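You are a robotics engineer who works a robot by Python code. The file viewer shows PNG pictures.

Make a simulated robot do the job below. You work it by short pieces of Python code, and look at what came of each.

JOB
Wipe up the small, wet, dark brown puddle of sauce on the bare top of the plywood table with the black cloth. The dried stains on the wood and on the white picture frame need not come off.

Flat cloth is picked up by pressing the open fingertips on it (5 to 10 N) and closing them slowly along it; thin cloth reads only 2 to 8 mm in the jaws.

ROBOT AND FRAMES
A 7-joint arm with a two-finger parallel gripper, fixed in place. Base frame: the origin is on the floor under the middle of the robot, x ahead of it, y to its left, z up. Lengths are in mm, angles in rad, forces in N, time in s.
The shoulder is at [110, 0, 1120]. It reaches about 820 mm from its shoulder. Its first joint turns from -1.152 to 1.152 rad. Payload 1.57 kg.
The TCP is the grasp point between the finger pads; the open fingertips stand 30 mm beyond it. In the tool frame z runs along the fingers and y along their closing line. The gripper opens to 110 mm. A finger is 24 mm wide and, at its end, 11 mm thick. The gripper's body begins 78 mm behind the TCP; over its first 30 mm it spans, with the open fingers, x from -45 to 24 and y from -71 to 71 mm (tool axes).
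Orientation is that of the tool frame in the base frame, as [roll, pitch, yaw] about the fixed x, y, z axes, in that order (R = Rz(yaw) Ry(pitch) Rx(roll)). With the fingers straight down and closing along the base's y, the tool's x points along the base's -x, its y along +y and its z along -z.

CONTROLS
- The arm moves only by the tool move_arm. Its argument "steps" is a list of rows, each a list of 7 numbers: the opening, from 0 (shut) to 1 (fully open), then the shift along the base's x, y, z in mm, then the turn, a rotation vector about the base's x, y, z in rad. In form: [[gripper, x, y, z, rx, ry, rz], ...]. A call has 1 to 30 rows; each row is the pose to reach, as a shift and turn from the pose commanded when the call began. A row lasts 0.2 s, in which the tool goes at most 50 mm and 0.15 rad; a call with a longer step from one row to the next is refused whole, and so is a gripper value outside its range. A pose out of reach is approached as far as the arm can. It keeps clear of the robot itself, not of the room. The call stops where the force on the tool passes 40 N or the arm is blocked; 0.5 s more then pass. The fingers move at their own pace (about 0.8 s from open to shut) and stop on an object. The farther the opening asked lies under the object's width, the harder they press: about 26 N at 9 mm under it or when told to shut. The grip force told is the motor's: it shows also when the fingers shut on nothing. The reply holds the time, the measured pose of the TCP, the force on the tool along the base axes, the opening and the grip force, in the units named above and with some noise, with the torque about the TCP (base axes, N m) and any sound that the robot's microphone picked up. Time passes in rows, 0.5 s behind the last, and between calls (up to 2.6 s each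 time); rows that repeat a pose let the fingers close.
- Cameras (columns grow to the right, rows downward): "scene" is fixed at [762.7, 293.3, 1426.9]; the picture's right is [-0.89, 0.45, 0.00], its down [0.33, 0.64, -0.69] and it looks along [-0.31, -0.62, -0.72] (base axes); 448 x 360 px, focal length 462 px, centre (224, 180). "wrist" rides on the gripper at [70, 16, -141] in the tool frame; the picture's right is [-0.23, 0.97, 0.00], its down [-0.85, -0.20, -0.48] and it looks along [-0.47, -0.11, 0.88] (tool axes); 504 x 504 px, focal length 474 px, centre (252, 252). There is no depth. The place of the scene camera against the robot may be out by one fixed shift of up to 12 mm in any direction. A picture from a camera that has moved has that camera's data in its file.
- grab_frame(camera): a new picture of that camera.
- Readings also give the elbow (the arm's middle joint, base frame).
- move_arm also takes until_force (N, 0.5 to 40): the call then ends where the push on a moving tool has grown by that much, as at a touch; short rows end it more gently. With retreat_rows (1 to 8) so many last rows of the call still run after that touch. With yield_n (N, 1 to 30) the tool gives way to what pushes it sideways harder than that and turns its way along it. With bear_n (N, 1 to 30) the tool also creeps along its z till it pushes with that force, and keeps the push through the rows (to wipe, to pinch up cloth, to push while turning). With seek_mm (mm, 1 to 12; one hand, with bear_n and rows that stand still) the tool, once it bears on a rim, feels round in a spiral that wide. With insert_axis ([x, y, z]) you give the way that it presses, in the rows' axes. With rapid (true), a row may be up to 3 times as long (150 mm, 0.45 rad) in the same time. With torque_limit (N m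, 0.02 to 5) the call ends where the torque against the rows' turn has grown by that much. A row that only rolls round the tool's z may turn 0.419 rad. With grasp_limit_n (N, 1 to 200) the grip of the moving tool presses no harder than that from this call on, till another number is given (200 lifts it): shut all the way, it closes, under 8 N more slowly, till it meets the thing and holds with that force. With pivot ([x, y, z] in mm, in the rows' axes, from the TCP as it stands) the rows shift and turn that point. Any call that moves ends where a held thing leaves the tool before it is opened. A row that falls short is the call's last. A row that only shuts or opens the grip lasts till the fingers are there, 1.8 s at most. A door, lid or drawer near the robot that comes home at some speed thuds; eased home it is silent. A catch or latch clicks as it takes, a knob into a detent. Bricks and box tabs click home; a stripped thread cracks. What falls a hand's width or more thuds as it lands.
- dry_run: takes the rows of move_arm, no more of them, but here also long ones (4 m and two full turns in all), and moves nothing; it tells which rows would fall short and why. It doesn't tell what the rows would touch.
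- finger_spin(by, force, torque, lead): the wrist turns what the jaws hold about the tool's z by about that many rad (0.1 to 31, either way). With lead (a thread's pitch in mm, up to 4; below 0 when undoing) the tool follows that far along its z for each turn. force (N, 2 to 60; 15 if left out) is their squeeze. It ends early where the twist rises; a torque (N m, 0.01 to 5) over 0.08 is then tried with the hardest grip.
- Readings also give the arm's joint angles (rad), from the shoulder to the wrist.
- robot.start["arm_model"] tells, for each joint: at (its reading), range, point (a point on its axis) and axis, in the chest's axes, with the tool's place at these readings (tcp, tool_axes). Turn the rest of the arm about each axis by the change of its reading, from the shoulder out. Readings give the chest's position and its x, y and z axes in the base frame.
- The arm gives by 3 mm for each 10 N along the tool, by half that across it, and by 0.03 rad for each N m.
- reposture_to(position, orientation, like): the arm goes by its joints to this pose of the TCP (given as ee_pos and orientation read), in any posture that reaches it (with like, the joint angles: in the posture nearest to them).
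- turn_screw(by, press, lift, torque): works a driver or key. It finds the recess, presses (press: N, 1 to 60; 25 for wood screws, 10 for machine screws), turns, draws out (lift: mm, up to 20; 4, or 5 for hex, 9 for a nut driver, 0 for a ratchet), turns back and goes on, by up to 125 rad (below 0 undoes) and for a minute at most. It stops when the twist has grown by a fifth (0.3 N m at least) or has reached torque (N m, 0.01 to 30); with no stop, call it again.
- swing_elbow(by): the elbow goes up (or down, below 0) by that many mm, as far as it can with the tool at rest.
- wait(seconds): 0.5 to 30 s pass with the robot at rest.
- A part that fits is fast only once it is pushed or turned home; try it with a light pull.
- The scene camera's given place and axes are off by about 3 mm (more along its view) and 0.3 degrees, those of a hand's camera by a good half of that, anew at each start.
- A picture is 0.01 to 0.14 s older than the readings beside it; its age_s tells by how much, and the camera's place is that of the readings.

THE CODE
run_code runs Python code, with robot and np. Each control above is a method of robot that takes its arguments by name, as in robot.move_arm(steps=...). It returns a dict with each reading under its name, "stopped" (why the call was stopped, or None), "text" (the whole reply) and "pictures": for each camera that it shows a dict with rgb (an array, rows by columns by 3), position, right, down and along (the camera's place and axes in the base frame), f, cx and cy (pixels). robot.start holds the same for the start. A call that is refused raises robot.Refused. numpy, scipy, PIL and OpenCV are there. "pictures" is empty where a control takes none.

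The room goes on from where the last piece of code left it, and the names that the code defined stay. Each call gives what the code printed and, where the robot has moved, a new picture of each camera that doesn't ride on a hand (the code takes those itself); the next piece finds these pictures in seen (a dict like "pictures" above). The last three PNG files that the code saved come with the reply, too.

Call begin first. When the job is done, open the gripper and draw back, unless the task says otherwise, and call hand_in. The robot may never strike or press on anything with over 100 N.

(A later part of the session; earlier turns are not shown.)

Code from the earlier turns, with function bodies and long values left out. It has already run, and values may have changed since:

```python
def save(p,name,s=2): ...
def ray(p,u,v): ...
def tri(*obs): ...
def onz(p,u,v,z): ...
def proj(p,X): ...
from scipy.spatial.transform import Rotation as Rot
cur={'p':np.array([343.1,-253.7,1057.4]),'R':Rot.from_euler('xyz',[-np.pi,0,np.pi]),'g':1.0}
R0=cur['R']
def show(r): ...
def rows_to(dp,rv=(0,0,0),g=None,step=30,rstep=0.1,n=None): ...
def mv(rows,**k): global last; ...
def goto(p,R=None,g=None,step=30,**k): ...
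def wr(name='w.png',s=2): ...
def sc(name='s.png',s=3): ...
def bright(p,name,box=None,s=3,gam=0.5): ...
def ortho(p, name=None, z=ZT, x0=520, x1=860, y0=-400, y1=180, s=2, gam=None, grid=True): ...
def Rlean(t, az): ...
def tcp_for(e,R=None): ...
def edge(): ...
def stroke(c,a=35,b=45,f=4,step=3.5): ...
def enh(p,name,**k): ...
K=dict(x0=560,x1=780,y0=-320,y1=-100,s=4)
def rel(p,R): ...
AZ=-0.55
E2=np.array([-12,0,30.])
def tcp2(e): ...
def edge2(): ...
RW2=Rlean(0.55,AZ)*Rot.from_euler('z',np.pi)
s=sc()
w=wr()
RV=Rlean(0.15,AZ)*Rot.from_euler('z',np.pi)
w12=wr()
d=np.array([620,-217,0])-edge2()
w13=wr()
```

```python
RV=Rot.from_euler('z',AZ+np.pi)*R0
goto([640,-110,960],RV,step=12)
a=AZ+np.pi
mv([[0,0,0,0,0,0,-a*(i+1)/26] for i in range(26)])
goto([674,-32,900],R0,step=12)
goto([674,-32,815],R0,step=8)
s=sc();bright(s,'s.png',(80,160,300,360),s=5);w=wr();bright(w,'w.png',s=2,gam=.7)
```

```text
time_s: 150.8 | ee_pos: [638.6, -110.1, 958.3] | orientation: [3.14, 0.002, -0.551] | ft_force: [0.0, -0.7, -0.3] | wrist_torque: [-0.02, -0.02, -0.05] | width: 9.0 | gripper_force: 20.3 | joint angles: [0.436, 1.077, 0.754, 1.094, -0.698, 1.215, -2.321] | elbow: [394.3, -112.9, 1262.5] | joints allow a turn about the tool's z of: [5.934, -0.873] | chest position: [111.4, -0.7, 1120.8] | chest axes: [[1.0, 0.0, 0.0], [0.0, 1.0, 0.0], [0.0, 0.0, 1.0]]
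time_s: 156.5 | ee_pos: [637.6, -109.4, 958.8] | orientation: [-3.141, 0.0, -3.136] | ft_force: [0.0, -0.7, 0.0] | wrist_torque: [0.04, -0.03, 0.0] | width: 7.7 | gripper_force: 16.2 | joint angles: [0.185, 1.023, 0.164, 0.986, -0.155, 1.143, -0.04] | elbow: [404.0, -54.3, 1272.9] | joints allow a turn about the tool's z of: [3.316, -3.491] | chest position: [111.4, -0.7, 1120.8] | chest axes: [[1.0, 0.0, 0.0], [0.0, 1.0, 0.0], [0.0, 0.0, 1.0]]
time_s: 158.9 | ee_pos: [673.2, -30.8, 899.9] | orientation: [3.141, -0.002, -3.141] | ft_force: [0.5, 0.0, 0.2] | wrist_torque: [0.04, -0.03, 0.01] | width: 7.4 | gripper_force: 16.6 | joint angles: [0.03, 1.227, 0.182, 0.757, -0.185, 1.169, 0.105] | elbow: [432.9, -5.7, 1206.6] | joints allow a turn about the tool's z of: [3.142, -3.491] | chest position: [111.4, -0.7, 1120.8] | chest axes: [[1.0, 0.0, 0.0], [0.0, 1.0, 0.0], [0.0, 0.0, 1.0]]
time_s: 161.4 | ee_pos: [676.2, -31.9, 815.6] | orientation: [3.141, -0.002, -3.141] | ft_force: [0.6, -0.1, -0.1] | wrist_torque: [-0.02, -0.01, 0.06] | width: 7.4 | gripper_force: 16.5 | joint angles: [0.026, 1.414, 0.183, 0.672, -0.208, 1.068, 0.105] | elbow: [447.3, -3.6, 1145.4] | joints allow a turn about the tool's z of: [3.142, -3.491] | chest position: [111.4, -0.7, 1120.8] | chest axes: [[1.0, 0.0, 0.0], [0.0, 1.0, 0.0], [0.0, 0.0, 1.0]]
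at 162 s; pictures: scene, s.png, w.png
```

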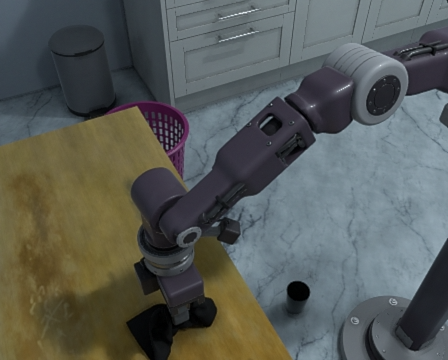

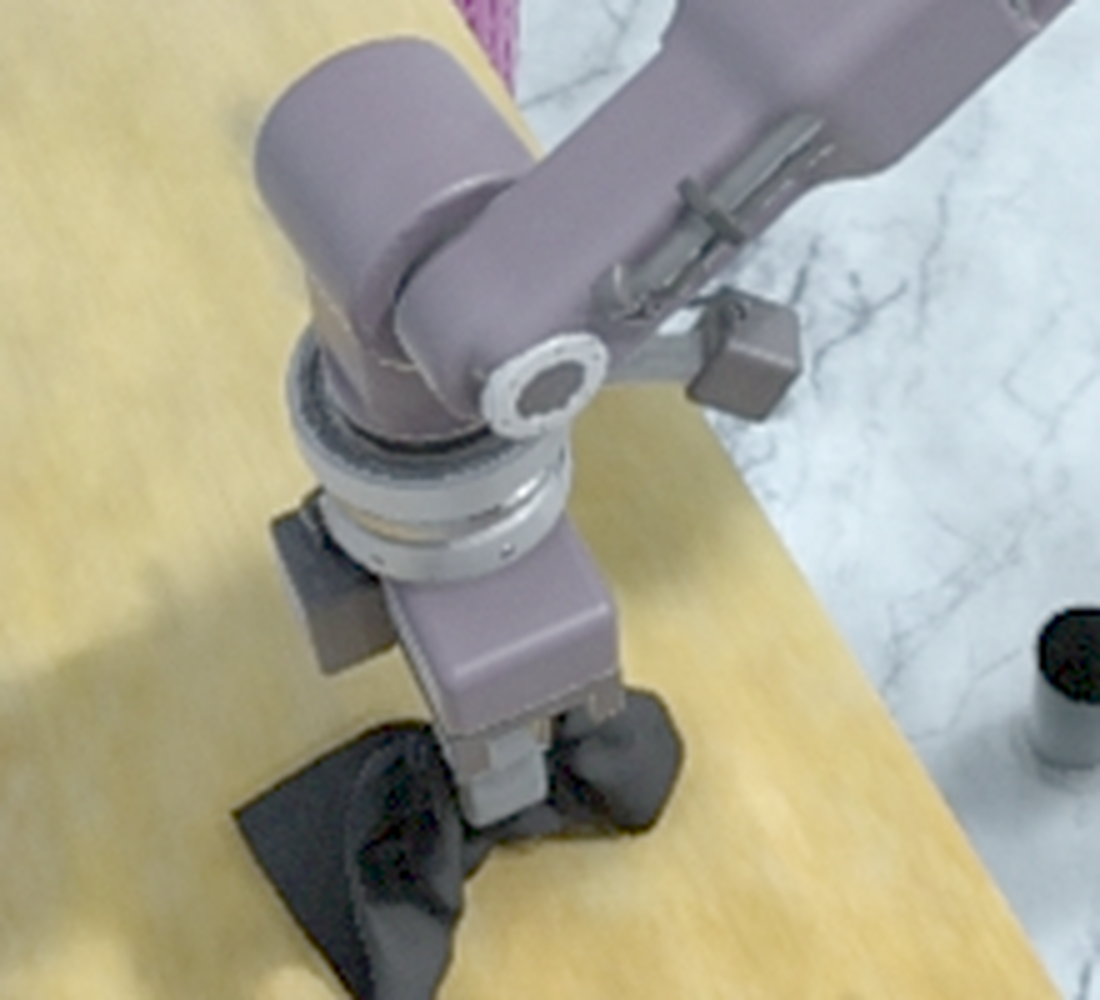

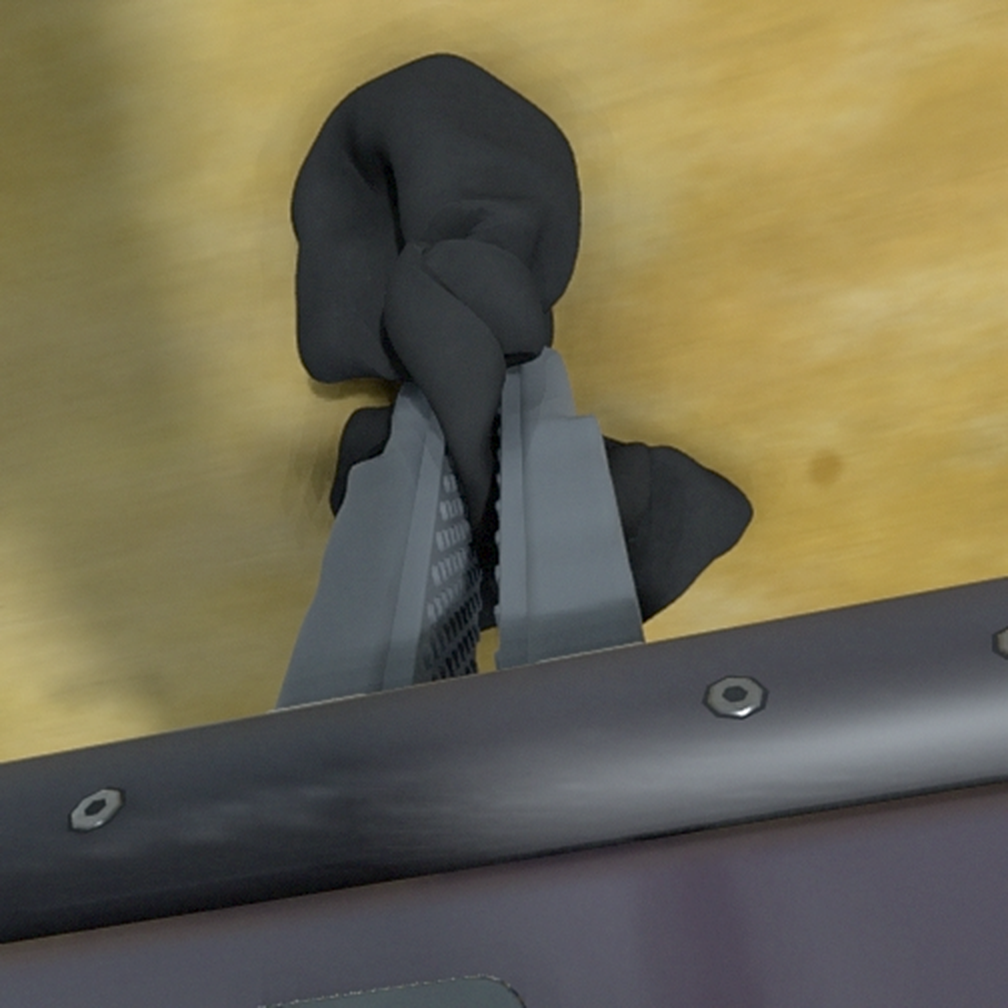

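```python
mv(rows_to([-4,0,-15],step=3),until_force=2)
mv([[g,0,0,0,0,0,0] for g in (0.2,0.35,0.5,0.65,0.65)])
mv(rows_to([0,0,90],step=10))
goto([590,-110,1080],R0,g=1.0,step=20)
w14=wr();ortho(w14,'o.png',z=755,gam=.7);enh(w14,'e.png',**K)
```

```text
time_s: 163.1 | ee_pos: [673.2, -31.9, 801.1] | orientation: [3.141, -0.002, -3.141] | ft_force: [0.3, 0.1, 0.4] | wrist_torque: [-0.02, 0.01, 0.06] | width: 7.4 | gripper_force: 16.5 | joint angles: [0.026, 1.426, 0.173, 0.709, -0.202, 1.021, 0.106] | elbow: [447.2, -5.7, 1142.4] | joints allow a turn about the tool's z of: [3.142, -3.491] | chest position: [111.4, -0.7, 1120.8] | chest axes: [[1.0, 0.0, 0.0], [0.0, 1.0, 0.0], [0.0, 0.0, 1.0]]
time_s: 169.7 | ee_pos: [673.2, -31.9, 801.2] | orientation: [3.141, -0.002, -3.141] | ft_force: [0.5, -0.4, 0.1] | mean force: [0.14, 0.0, 0.1] | wrist_torque: [0.01, 0.0, 0.04] | width: 71.6 | gripper_force: 0.0 | joint angles: [0.026, 1.426, 0.175, 0.709, -0.202, 1.021, 0.106] | elbow: [447.2, -5.7, 1142.4] | joints allow a turn about the tool's z of: [3.142, -3.491] | chest position: [111.4, -0.7, 1120.8] | chest axes: [[1.0, 0.0, 0.0], [0.0, 1.0, 0.0], [0.0, 0.0, 1.0]]
time_s: 172.0 | ee_pos: [670.8, -33.3, 888.8] | orientation: [3.141, -0.002, -3.141] | ft_force: [0.1, 0.2, 1.1] | wrist_torque: [0.0, 0.0, 0.03] | width: 71.6 | gripper_force: 0.0 | joint angles: [0.033, 1.234, 0.171, 0.791, -0.178, 1.129, 0.101] | elbow: [437.6, -5.7, 1209.7] | joints allow a turn about the tool's z of: [3.142, -3.491] | chest position: [111.4, -0.7, 1120.8] | chest axes: [[1.0, 0.0, 0.0], [0.0, 1.0, 0.0], [0.0, 0.0, 1.0]]
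time_s: 174.9 | ee_pos: [591.5, -109.2, 1081.6] | orientation: [3.141, 0.005, 3.141] | ft_force: [-0.7, 0.1, -1.1] | wrist_torque: [0.02, 0.04, 0.01] | width: 109.8 | gripper_force: 0.1 | joint angles: [0.222, 0.735, 0.188, 1.091, -0.129, 1.325, -0.049] | elbow: [351.5, -49.0, 1353.1] | joints allow a turn about the tool's z of: [3.491, -3.491] | chest position: [111.4, -0.7, 1120.8] | chest axes: [[1.0, 0.0, 0.0], [0.0, 1.0, 0.0], [0.0, 0.0, 1.0]]
at 175 s; pictures: scene, w.png, o.png, e.png
```

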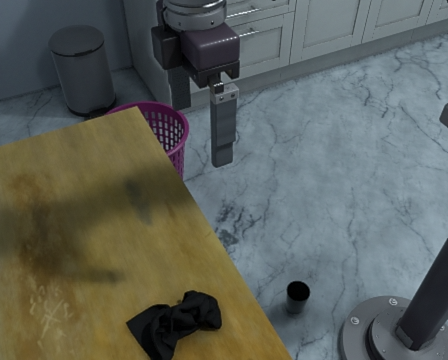

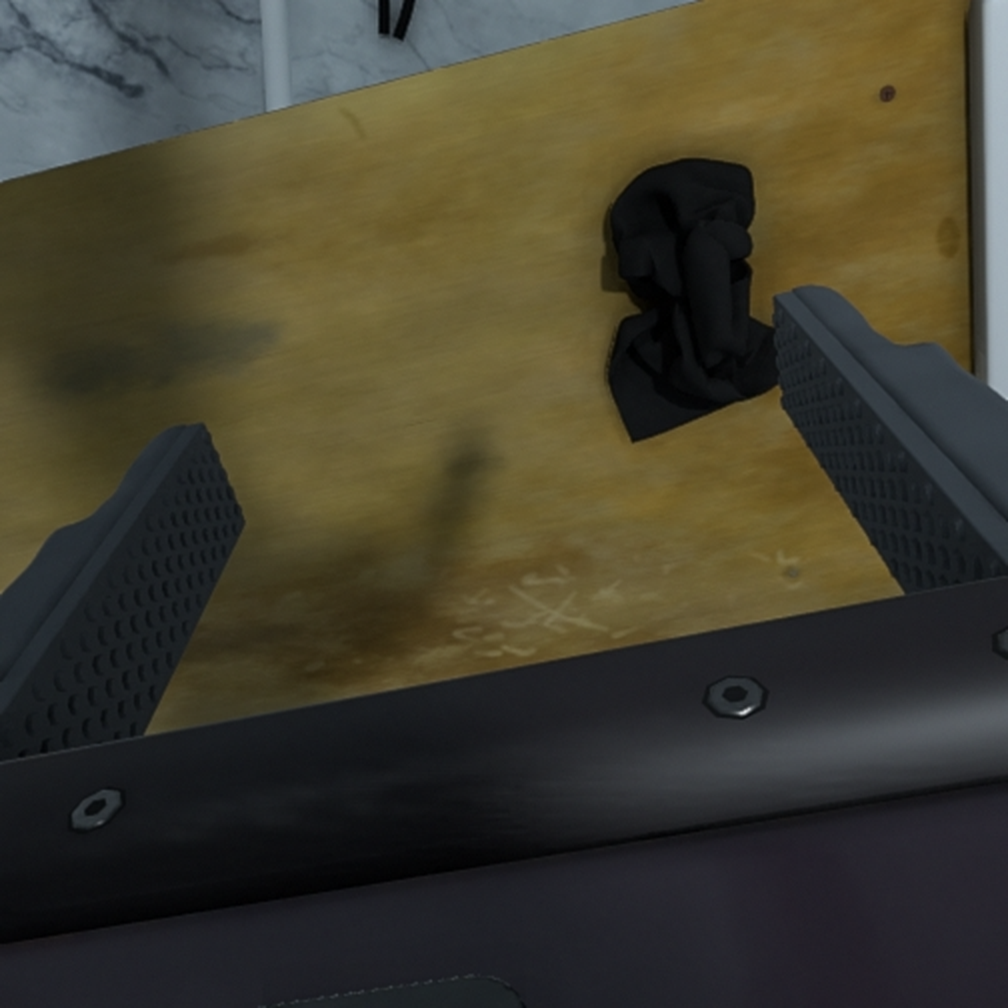

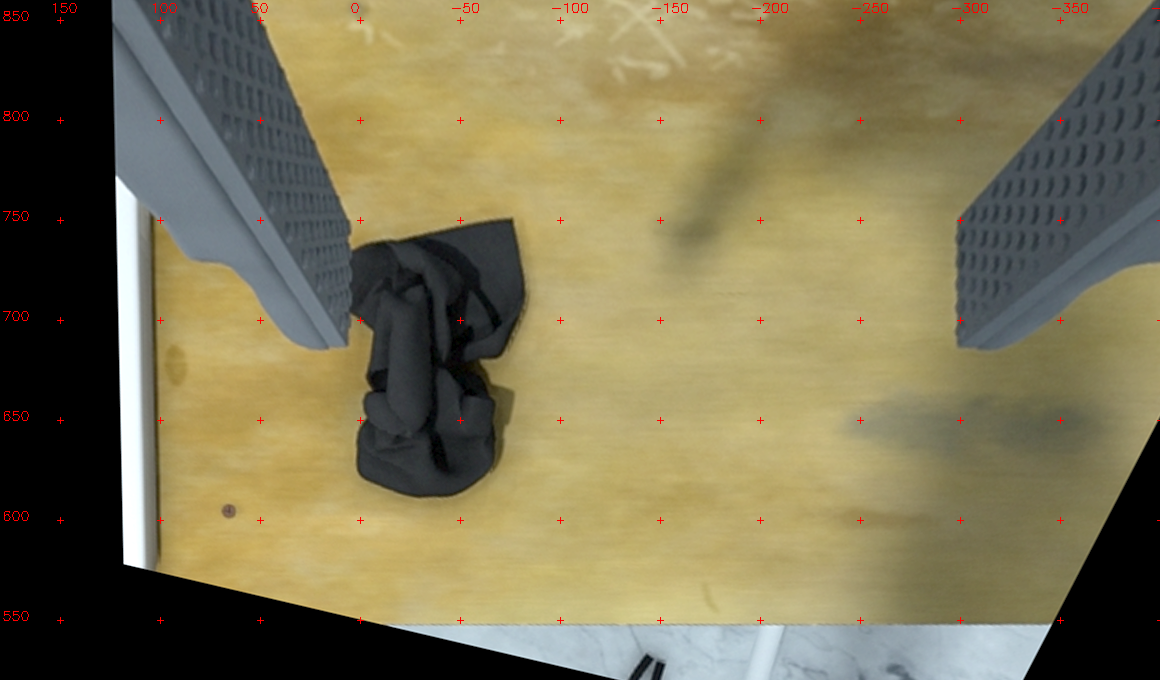

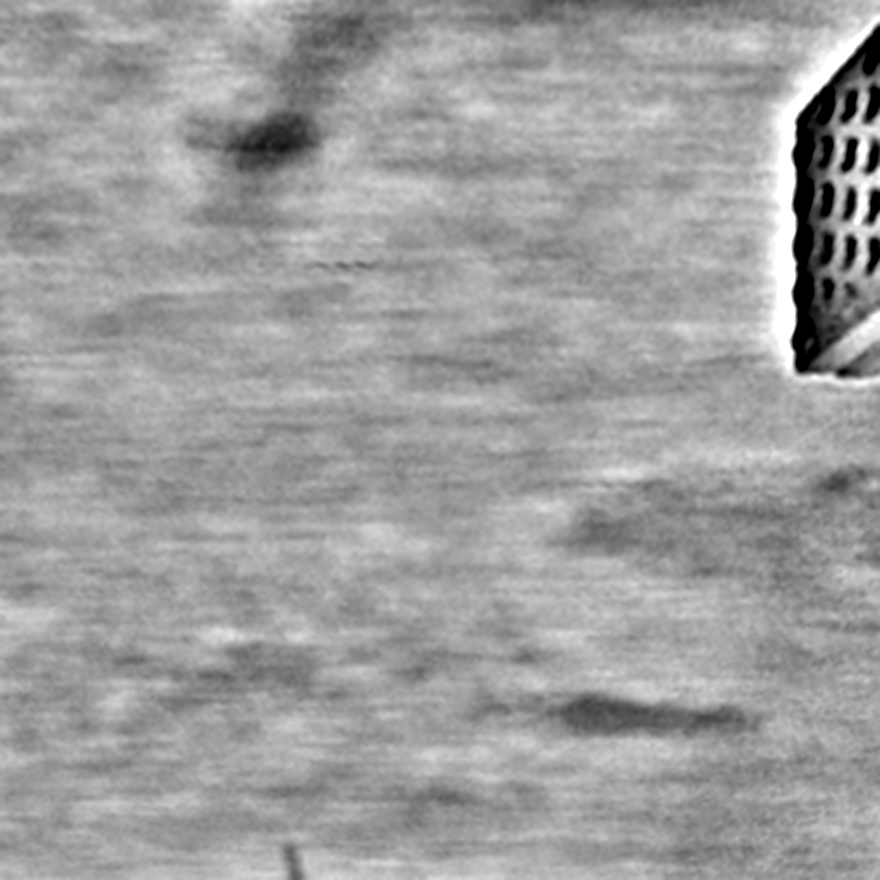

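```python
goto([630,-120,900],R0,step=20)
w15=wr();bright(w15,'w.png',s=2,gam=.7)
goto([560,-150,1040],R0,step=25)
goto([400,-230,1057],R0,step=25)
robot.wait(seconds=2)
s=sc()
```

```text
time_s: 177.5 | ee_pos: [628.2, -119.9, 899.1] | orientation: [3.141, 0.003, 3.141] | ft_force: [-0.4, -1.2, -0.6] | wrist_torque: [0.0, 0.01, 0.0] | width: 109.8 | gripper_force: 0.0 | joint angles: [0.208, 1.086, 0.152, 1.096, -0.161, 0.969, -0.045] | elbow: [413.2, -60.1, 1252.9] | joints allow a turn about the tool's z of: [3.491, -3.491] | chest position: [111.4, -0.7, 1120.8] | chest axes: [[1.0, 0.0, 0.0], [0.0, 1.0, 0.0], [0.0, 0.0, 1.0]]
time_s: 179.3 | ee_pos: [561.4, -149.8, 1039.8] | orientation: [-3.139, -0.004, 3.141] | ft_force: [-0.1, 1.0, -0.4] | wrist_torque: [-0.01, 0.01, 0.02] | width: 109.8 | gripper_force: 0.1 | joint angles: [0.302, 0.716, 0.148, 1.302, -0.11, 1.133, -0.143] | elbow: [344.0, -66.4, 1354.9] | joints allow a turn about the tool's z of: [3.665, -3.491] | chest position: [111.4, -0.7, 1120.8] | chest axes: [[1.0, 0.0, 0.0], [0.0, 1.0, 0.0], [0.0, 0.0, 1.0]]
time_s: 181.4 | ee_pos: [399.8, -230.5, 1057.3] | orientation: [-3.139, 0.001, 3.142] | ft_force: [-0.1, 0.5, 0.5] | wrist_torque: [-0.04, -0.04, 0.02] | width: 109.8 | gripper_force: 0.2 | joint angles: [0.606, 0.394, 0.082, 1.826, -0.04, 0.92, -0.506] | elbow: [239.0, -84.7, 1420.3] | joints allow a turn about the tool's z of: [4.538, -2.793] | chest position: [111.4, -0.7, 1120.8] | chest axes: [[1.0, 0.0, 0.0], [0.0, 1.0, 0.0], [0.0, 0.0, 1.0]]
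at 183 s; pictures: scene, w.png, s.png
```

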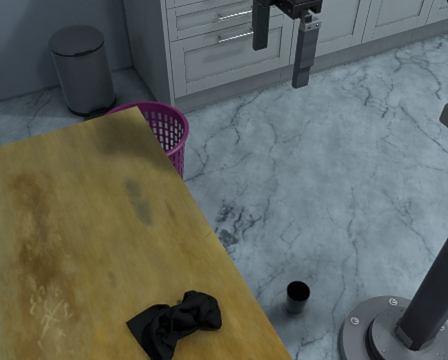

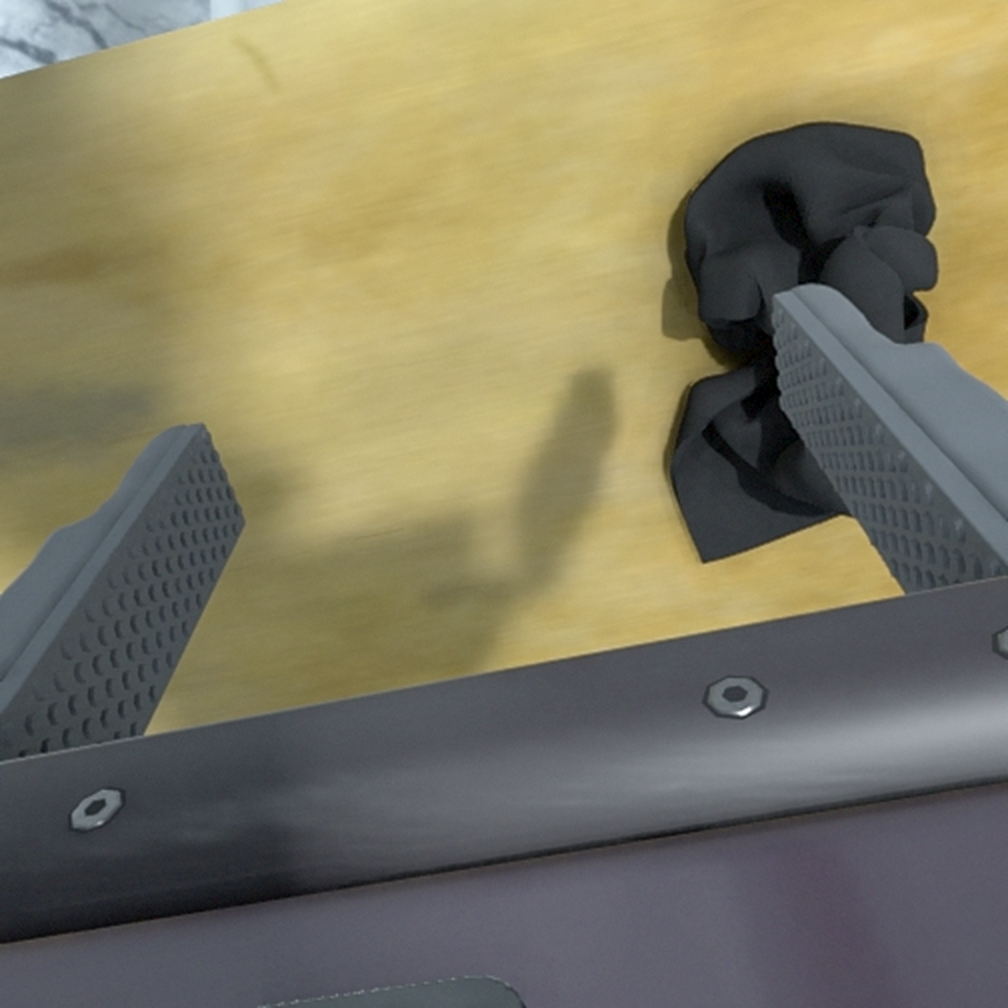

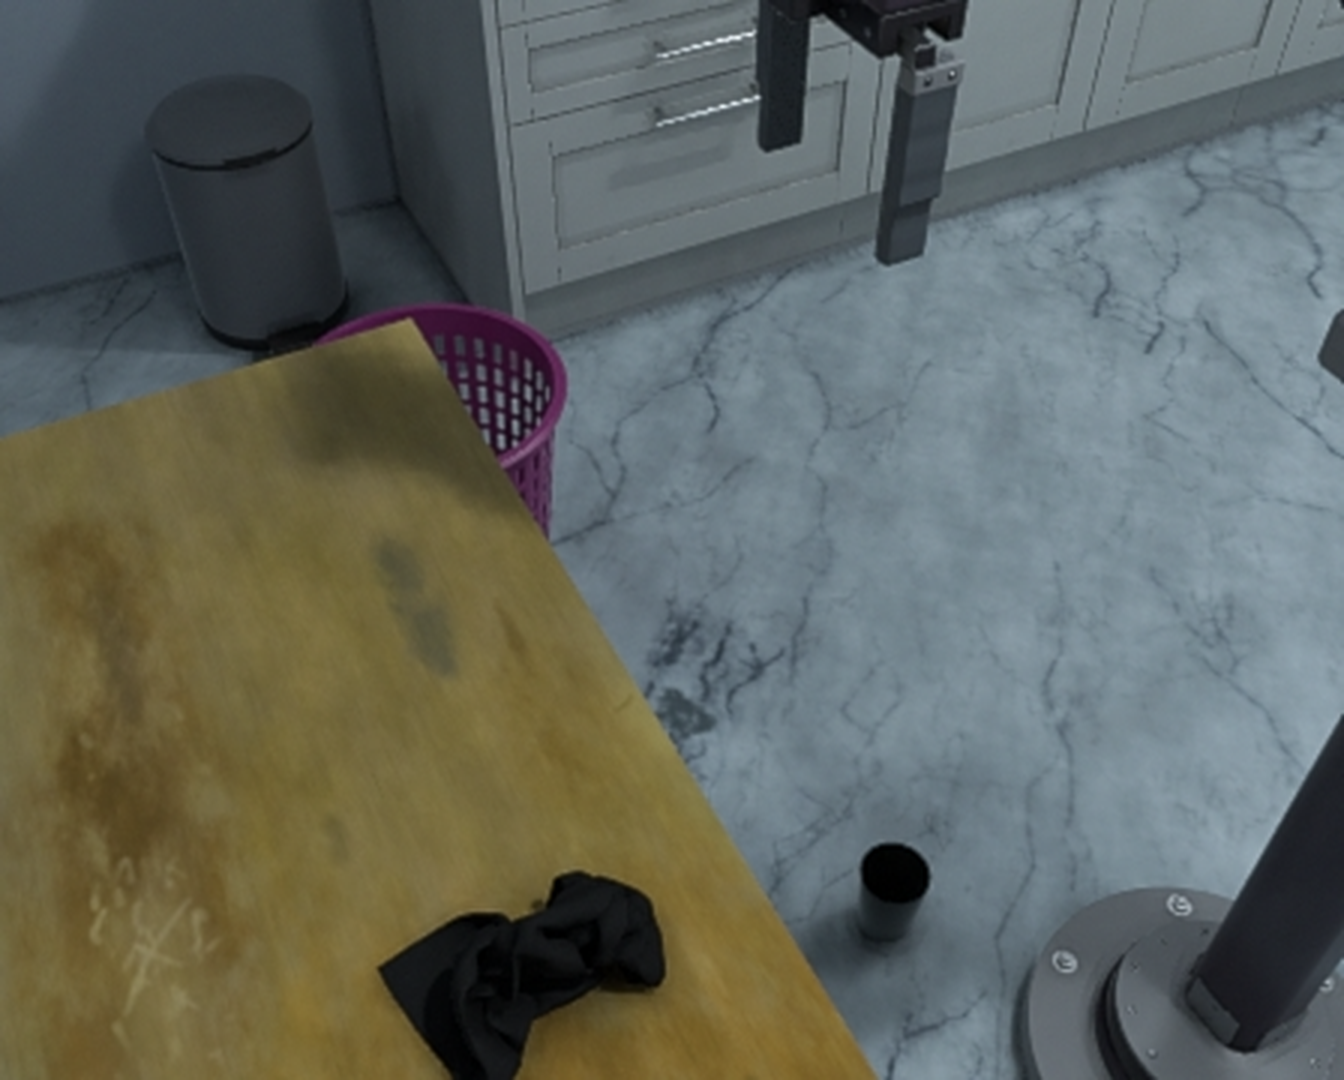

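Request:
hand_in()

```text
Handed in.
```

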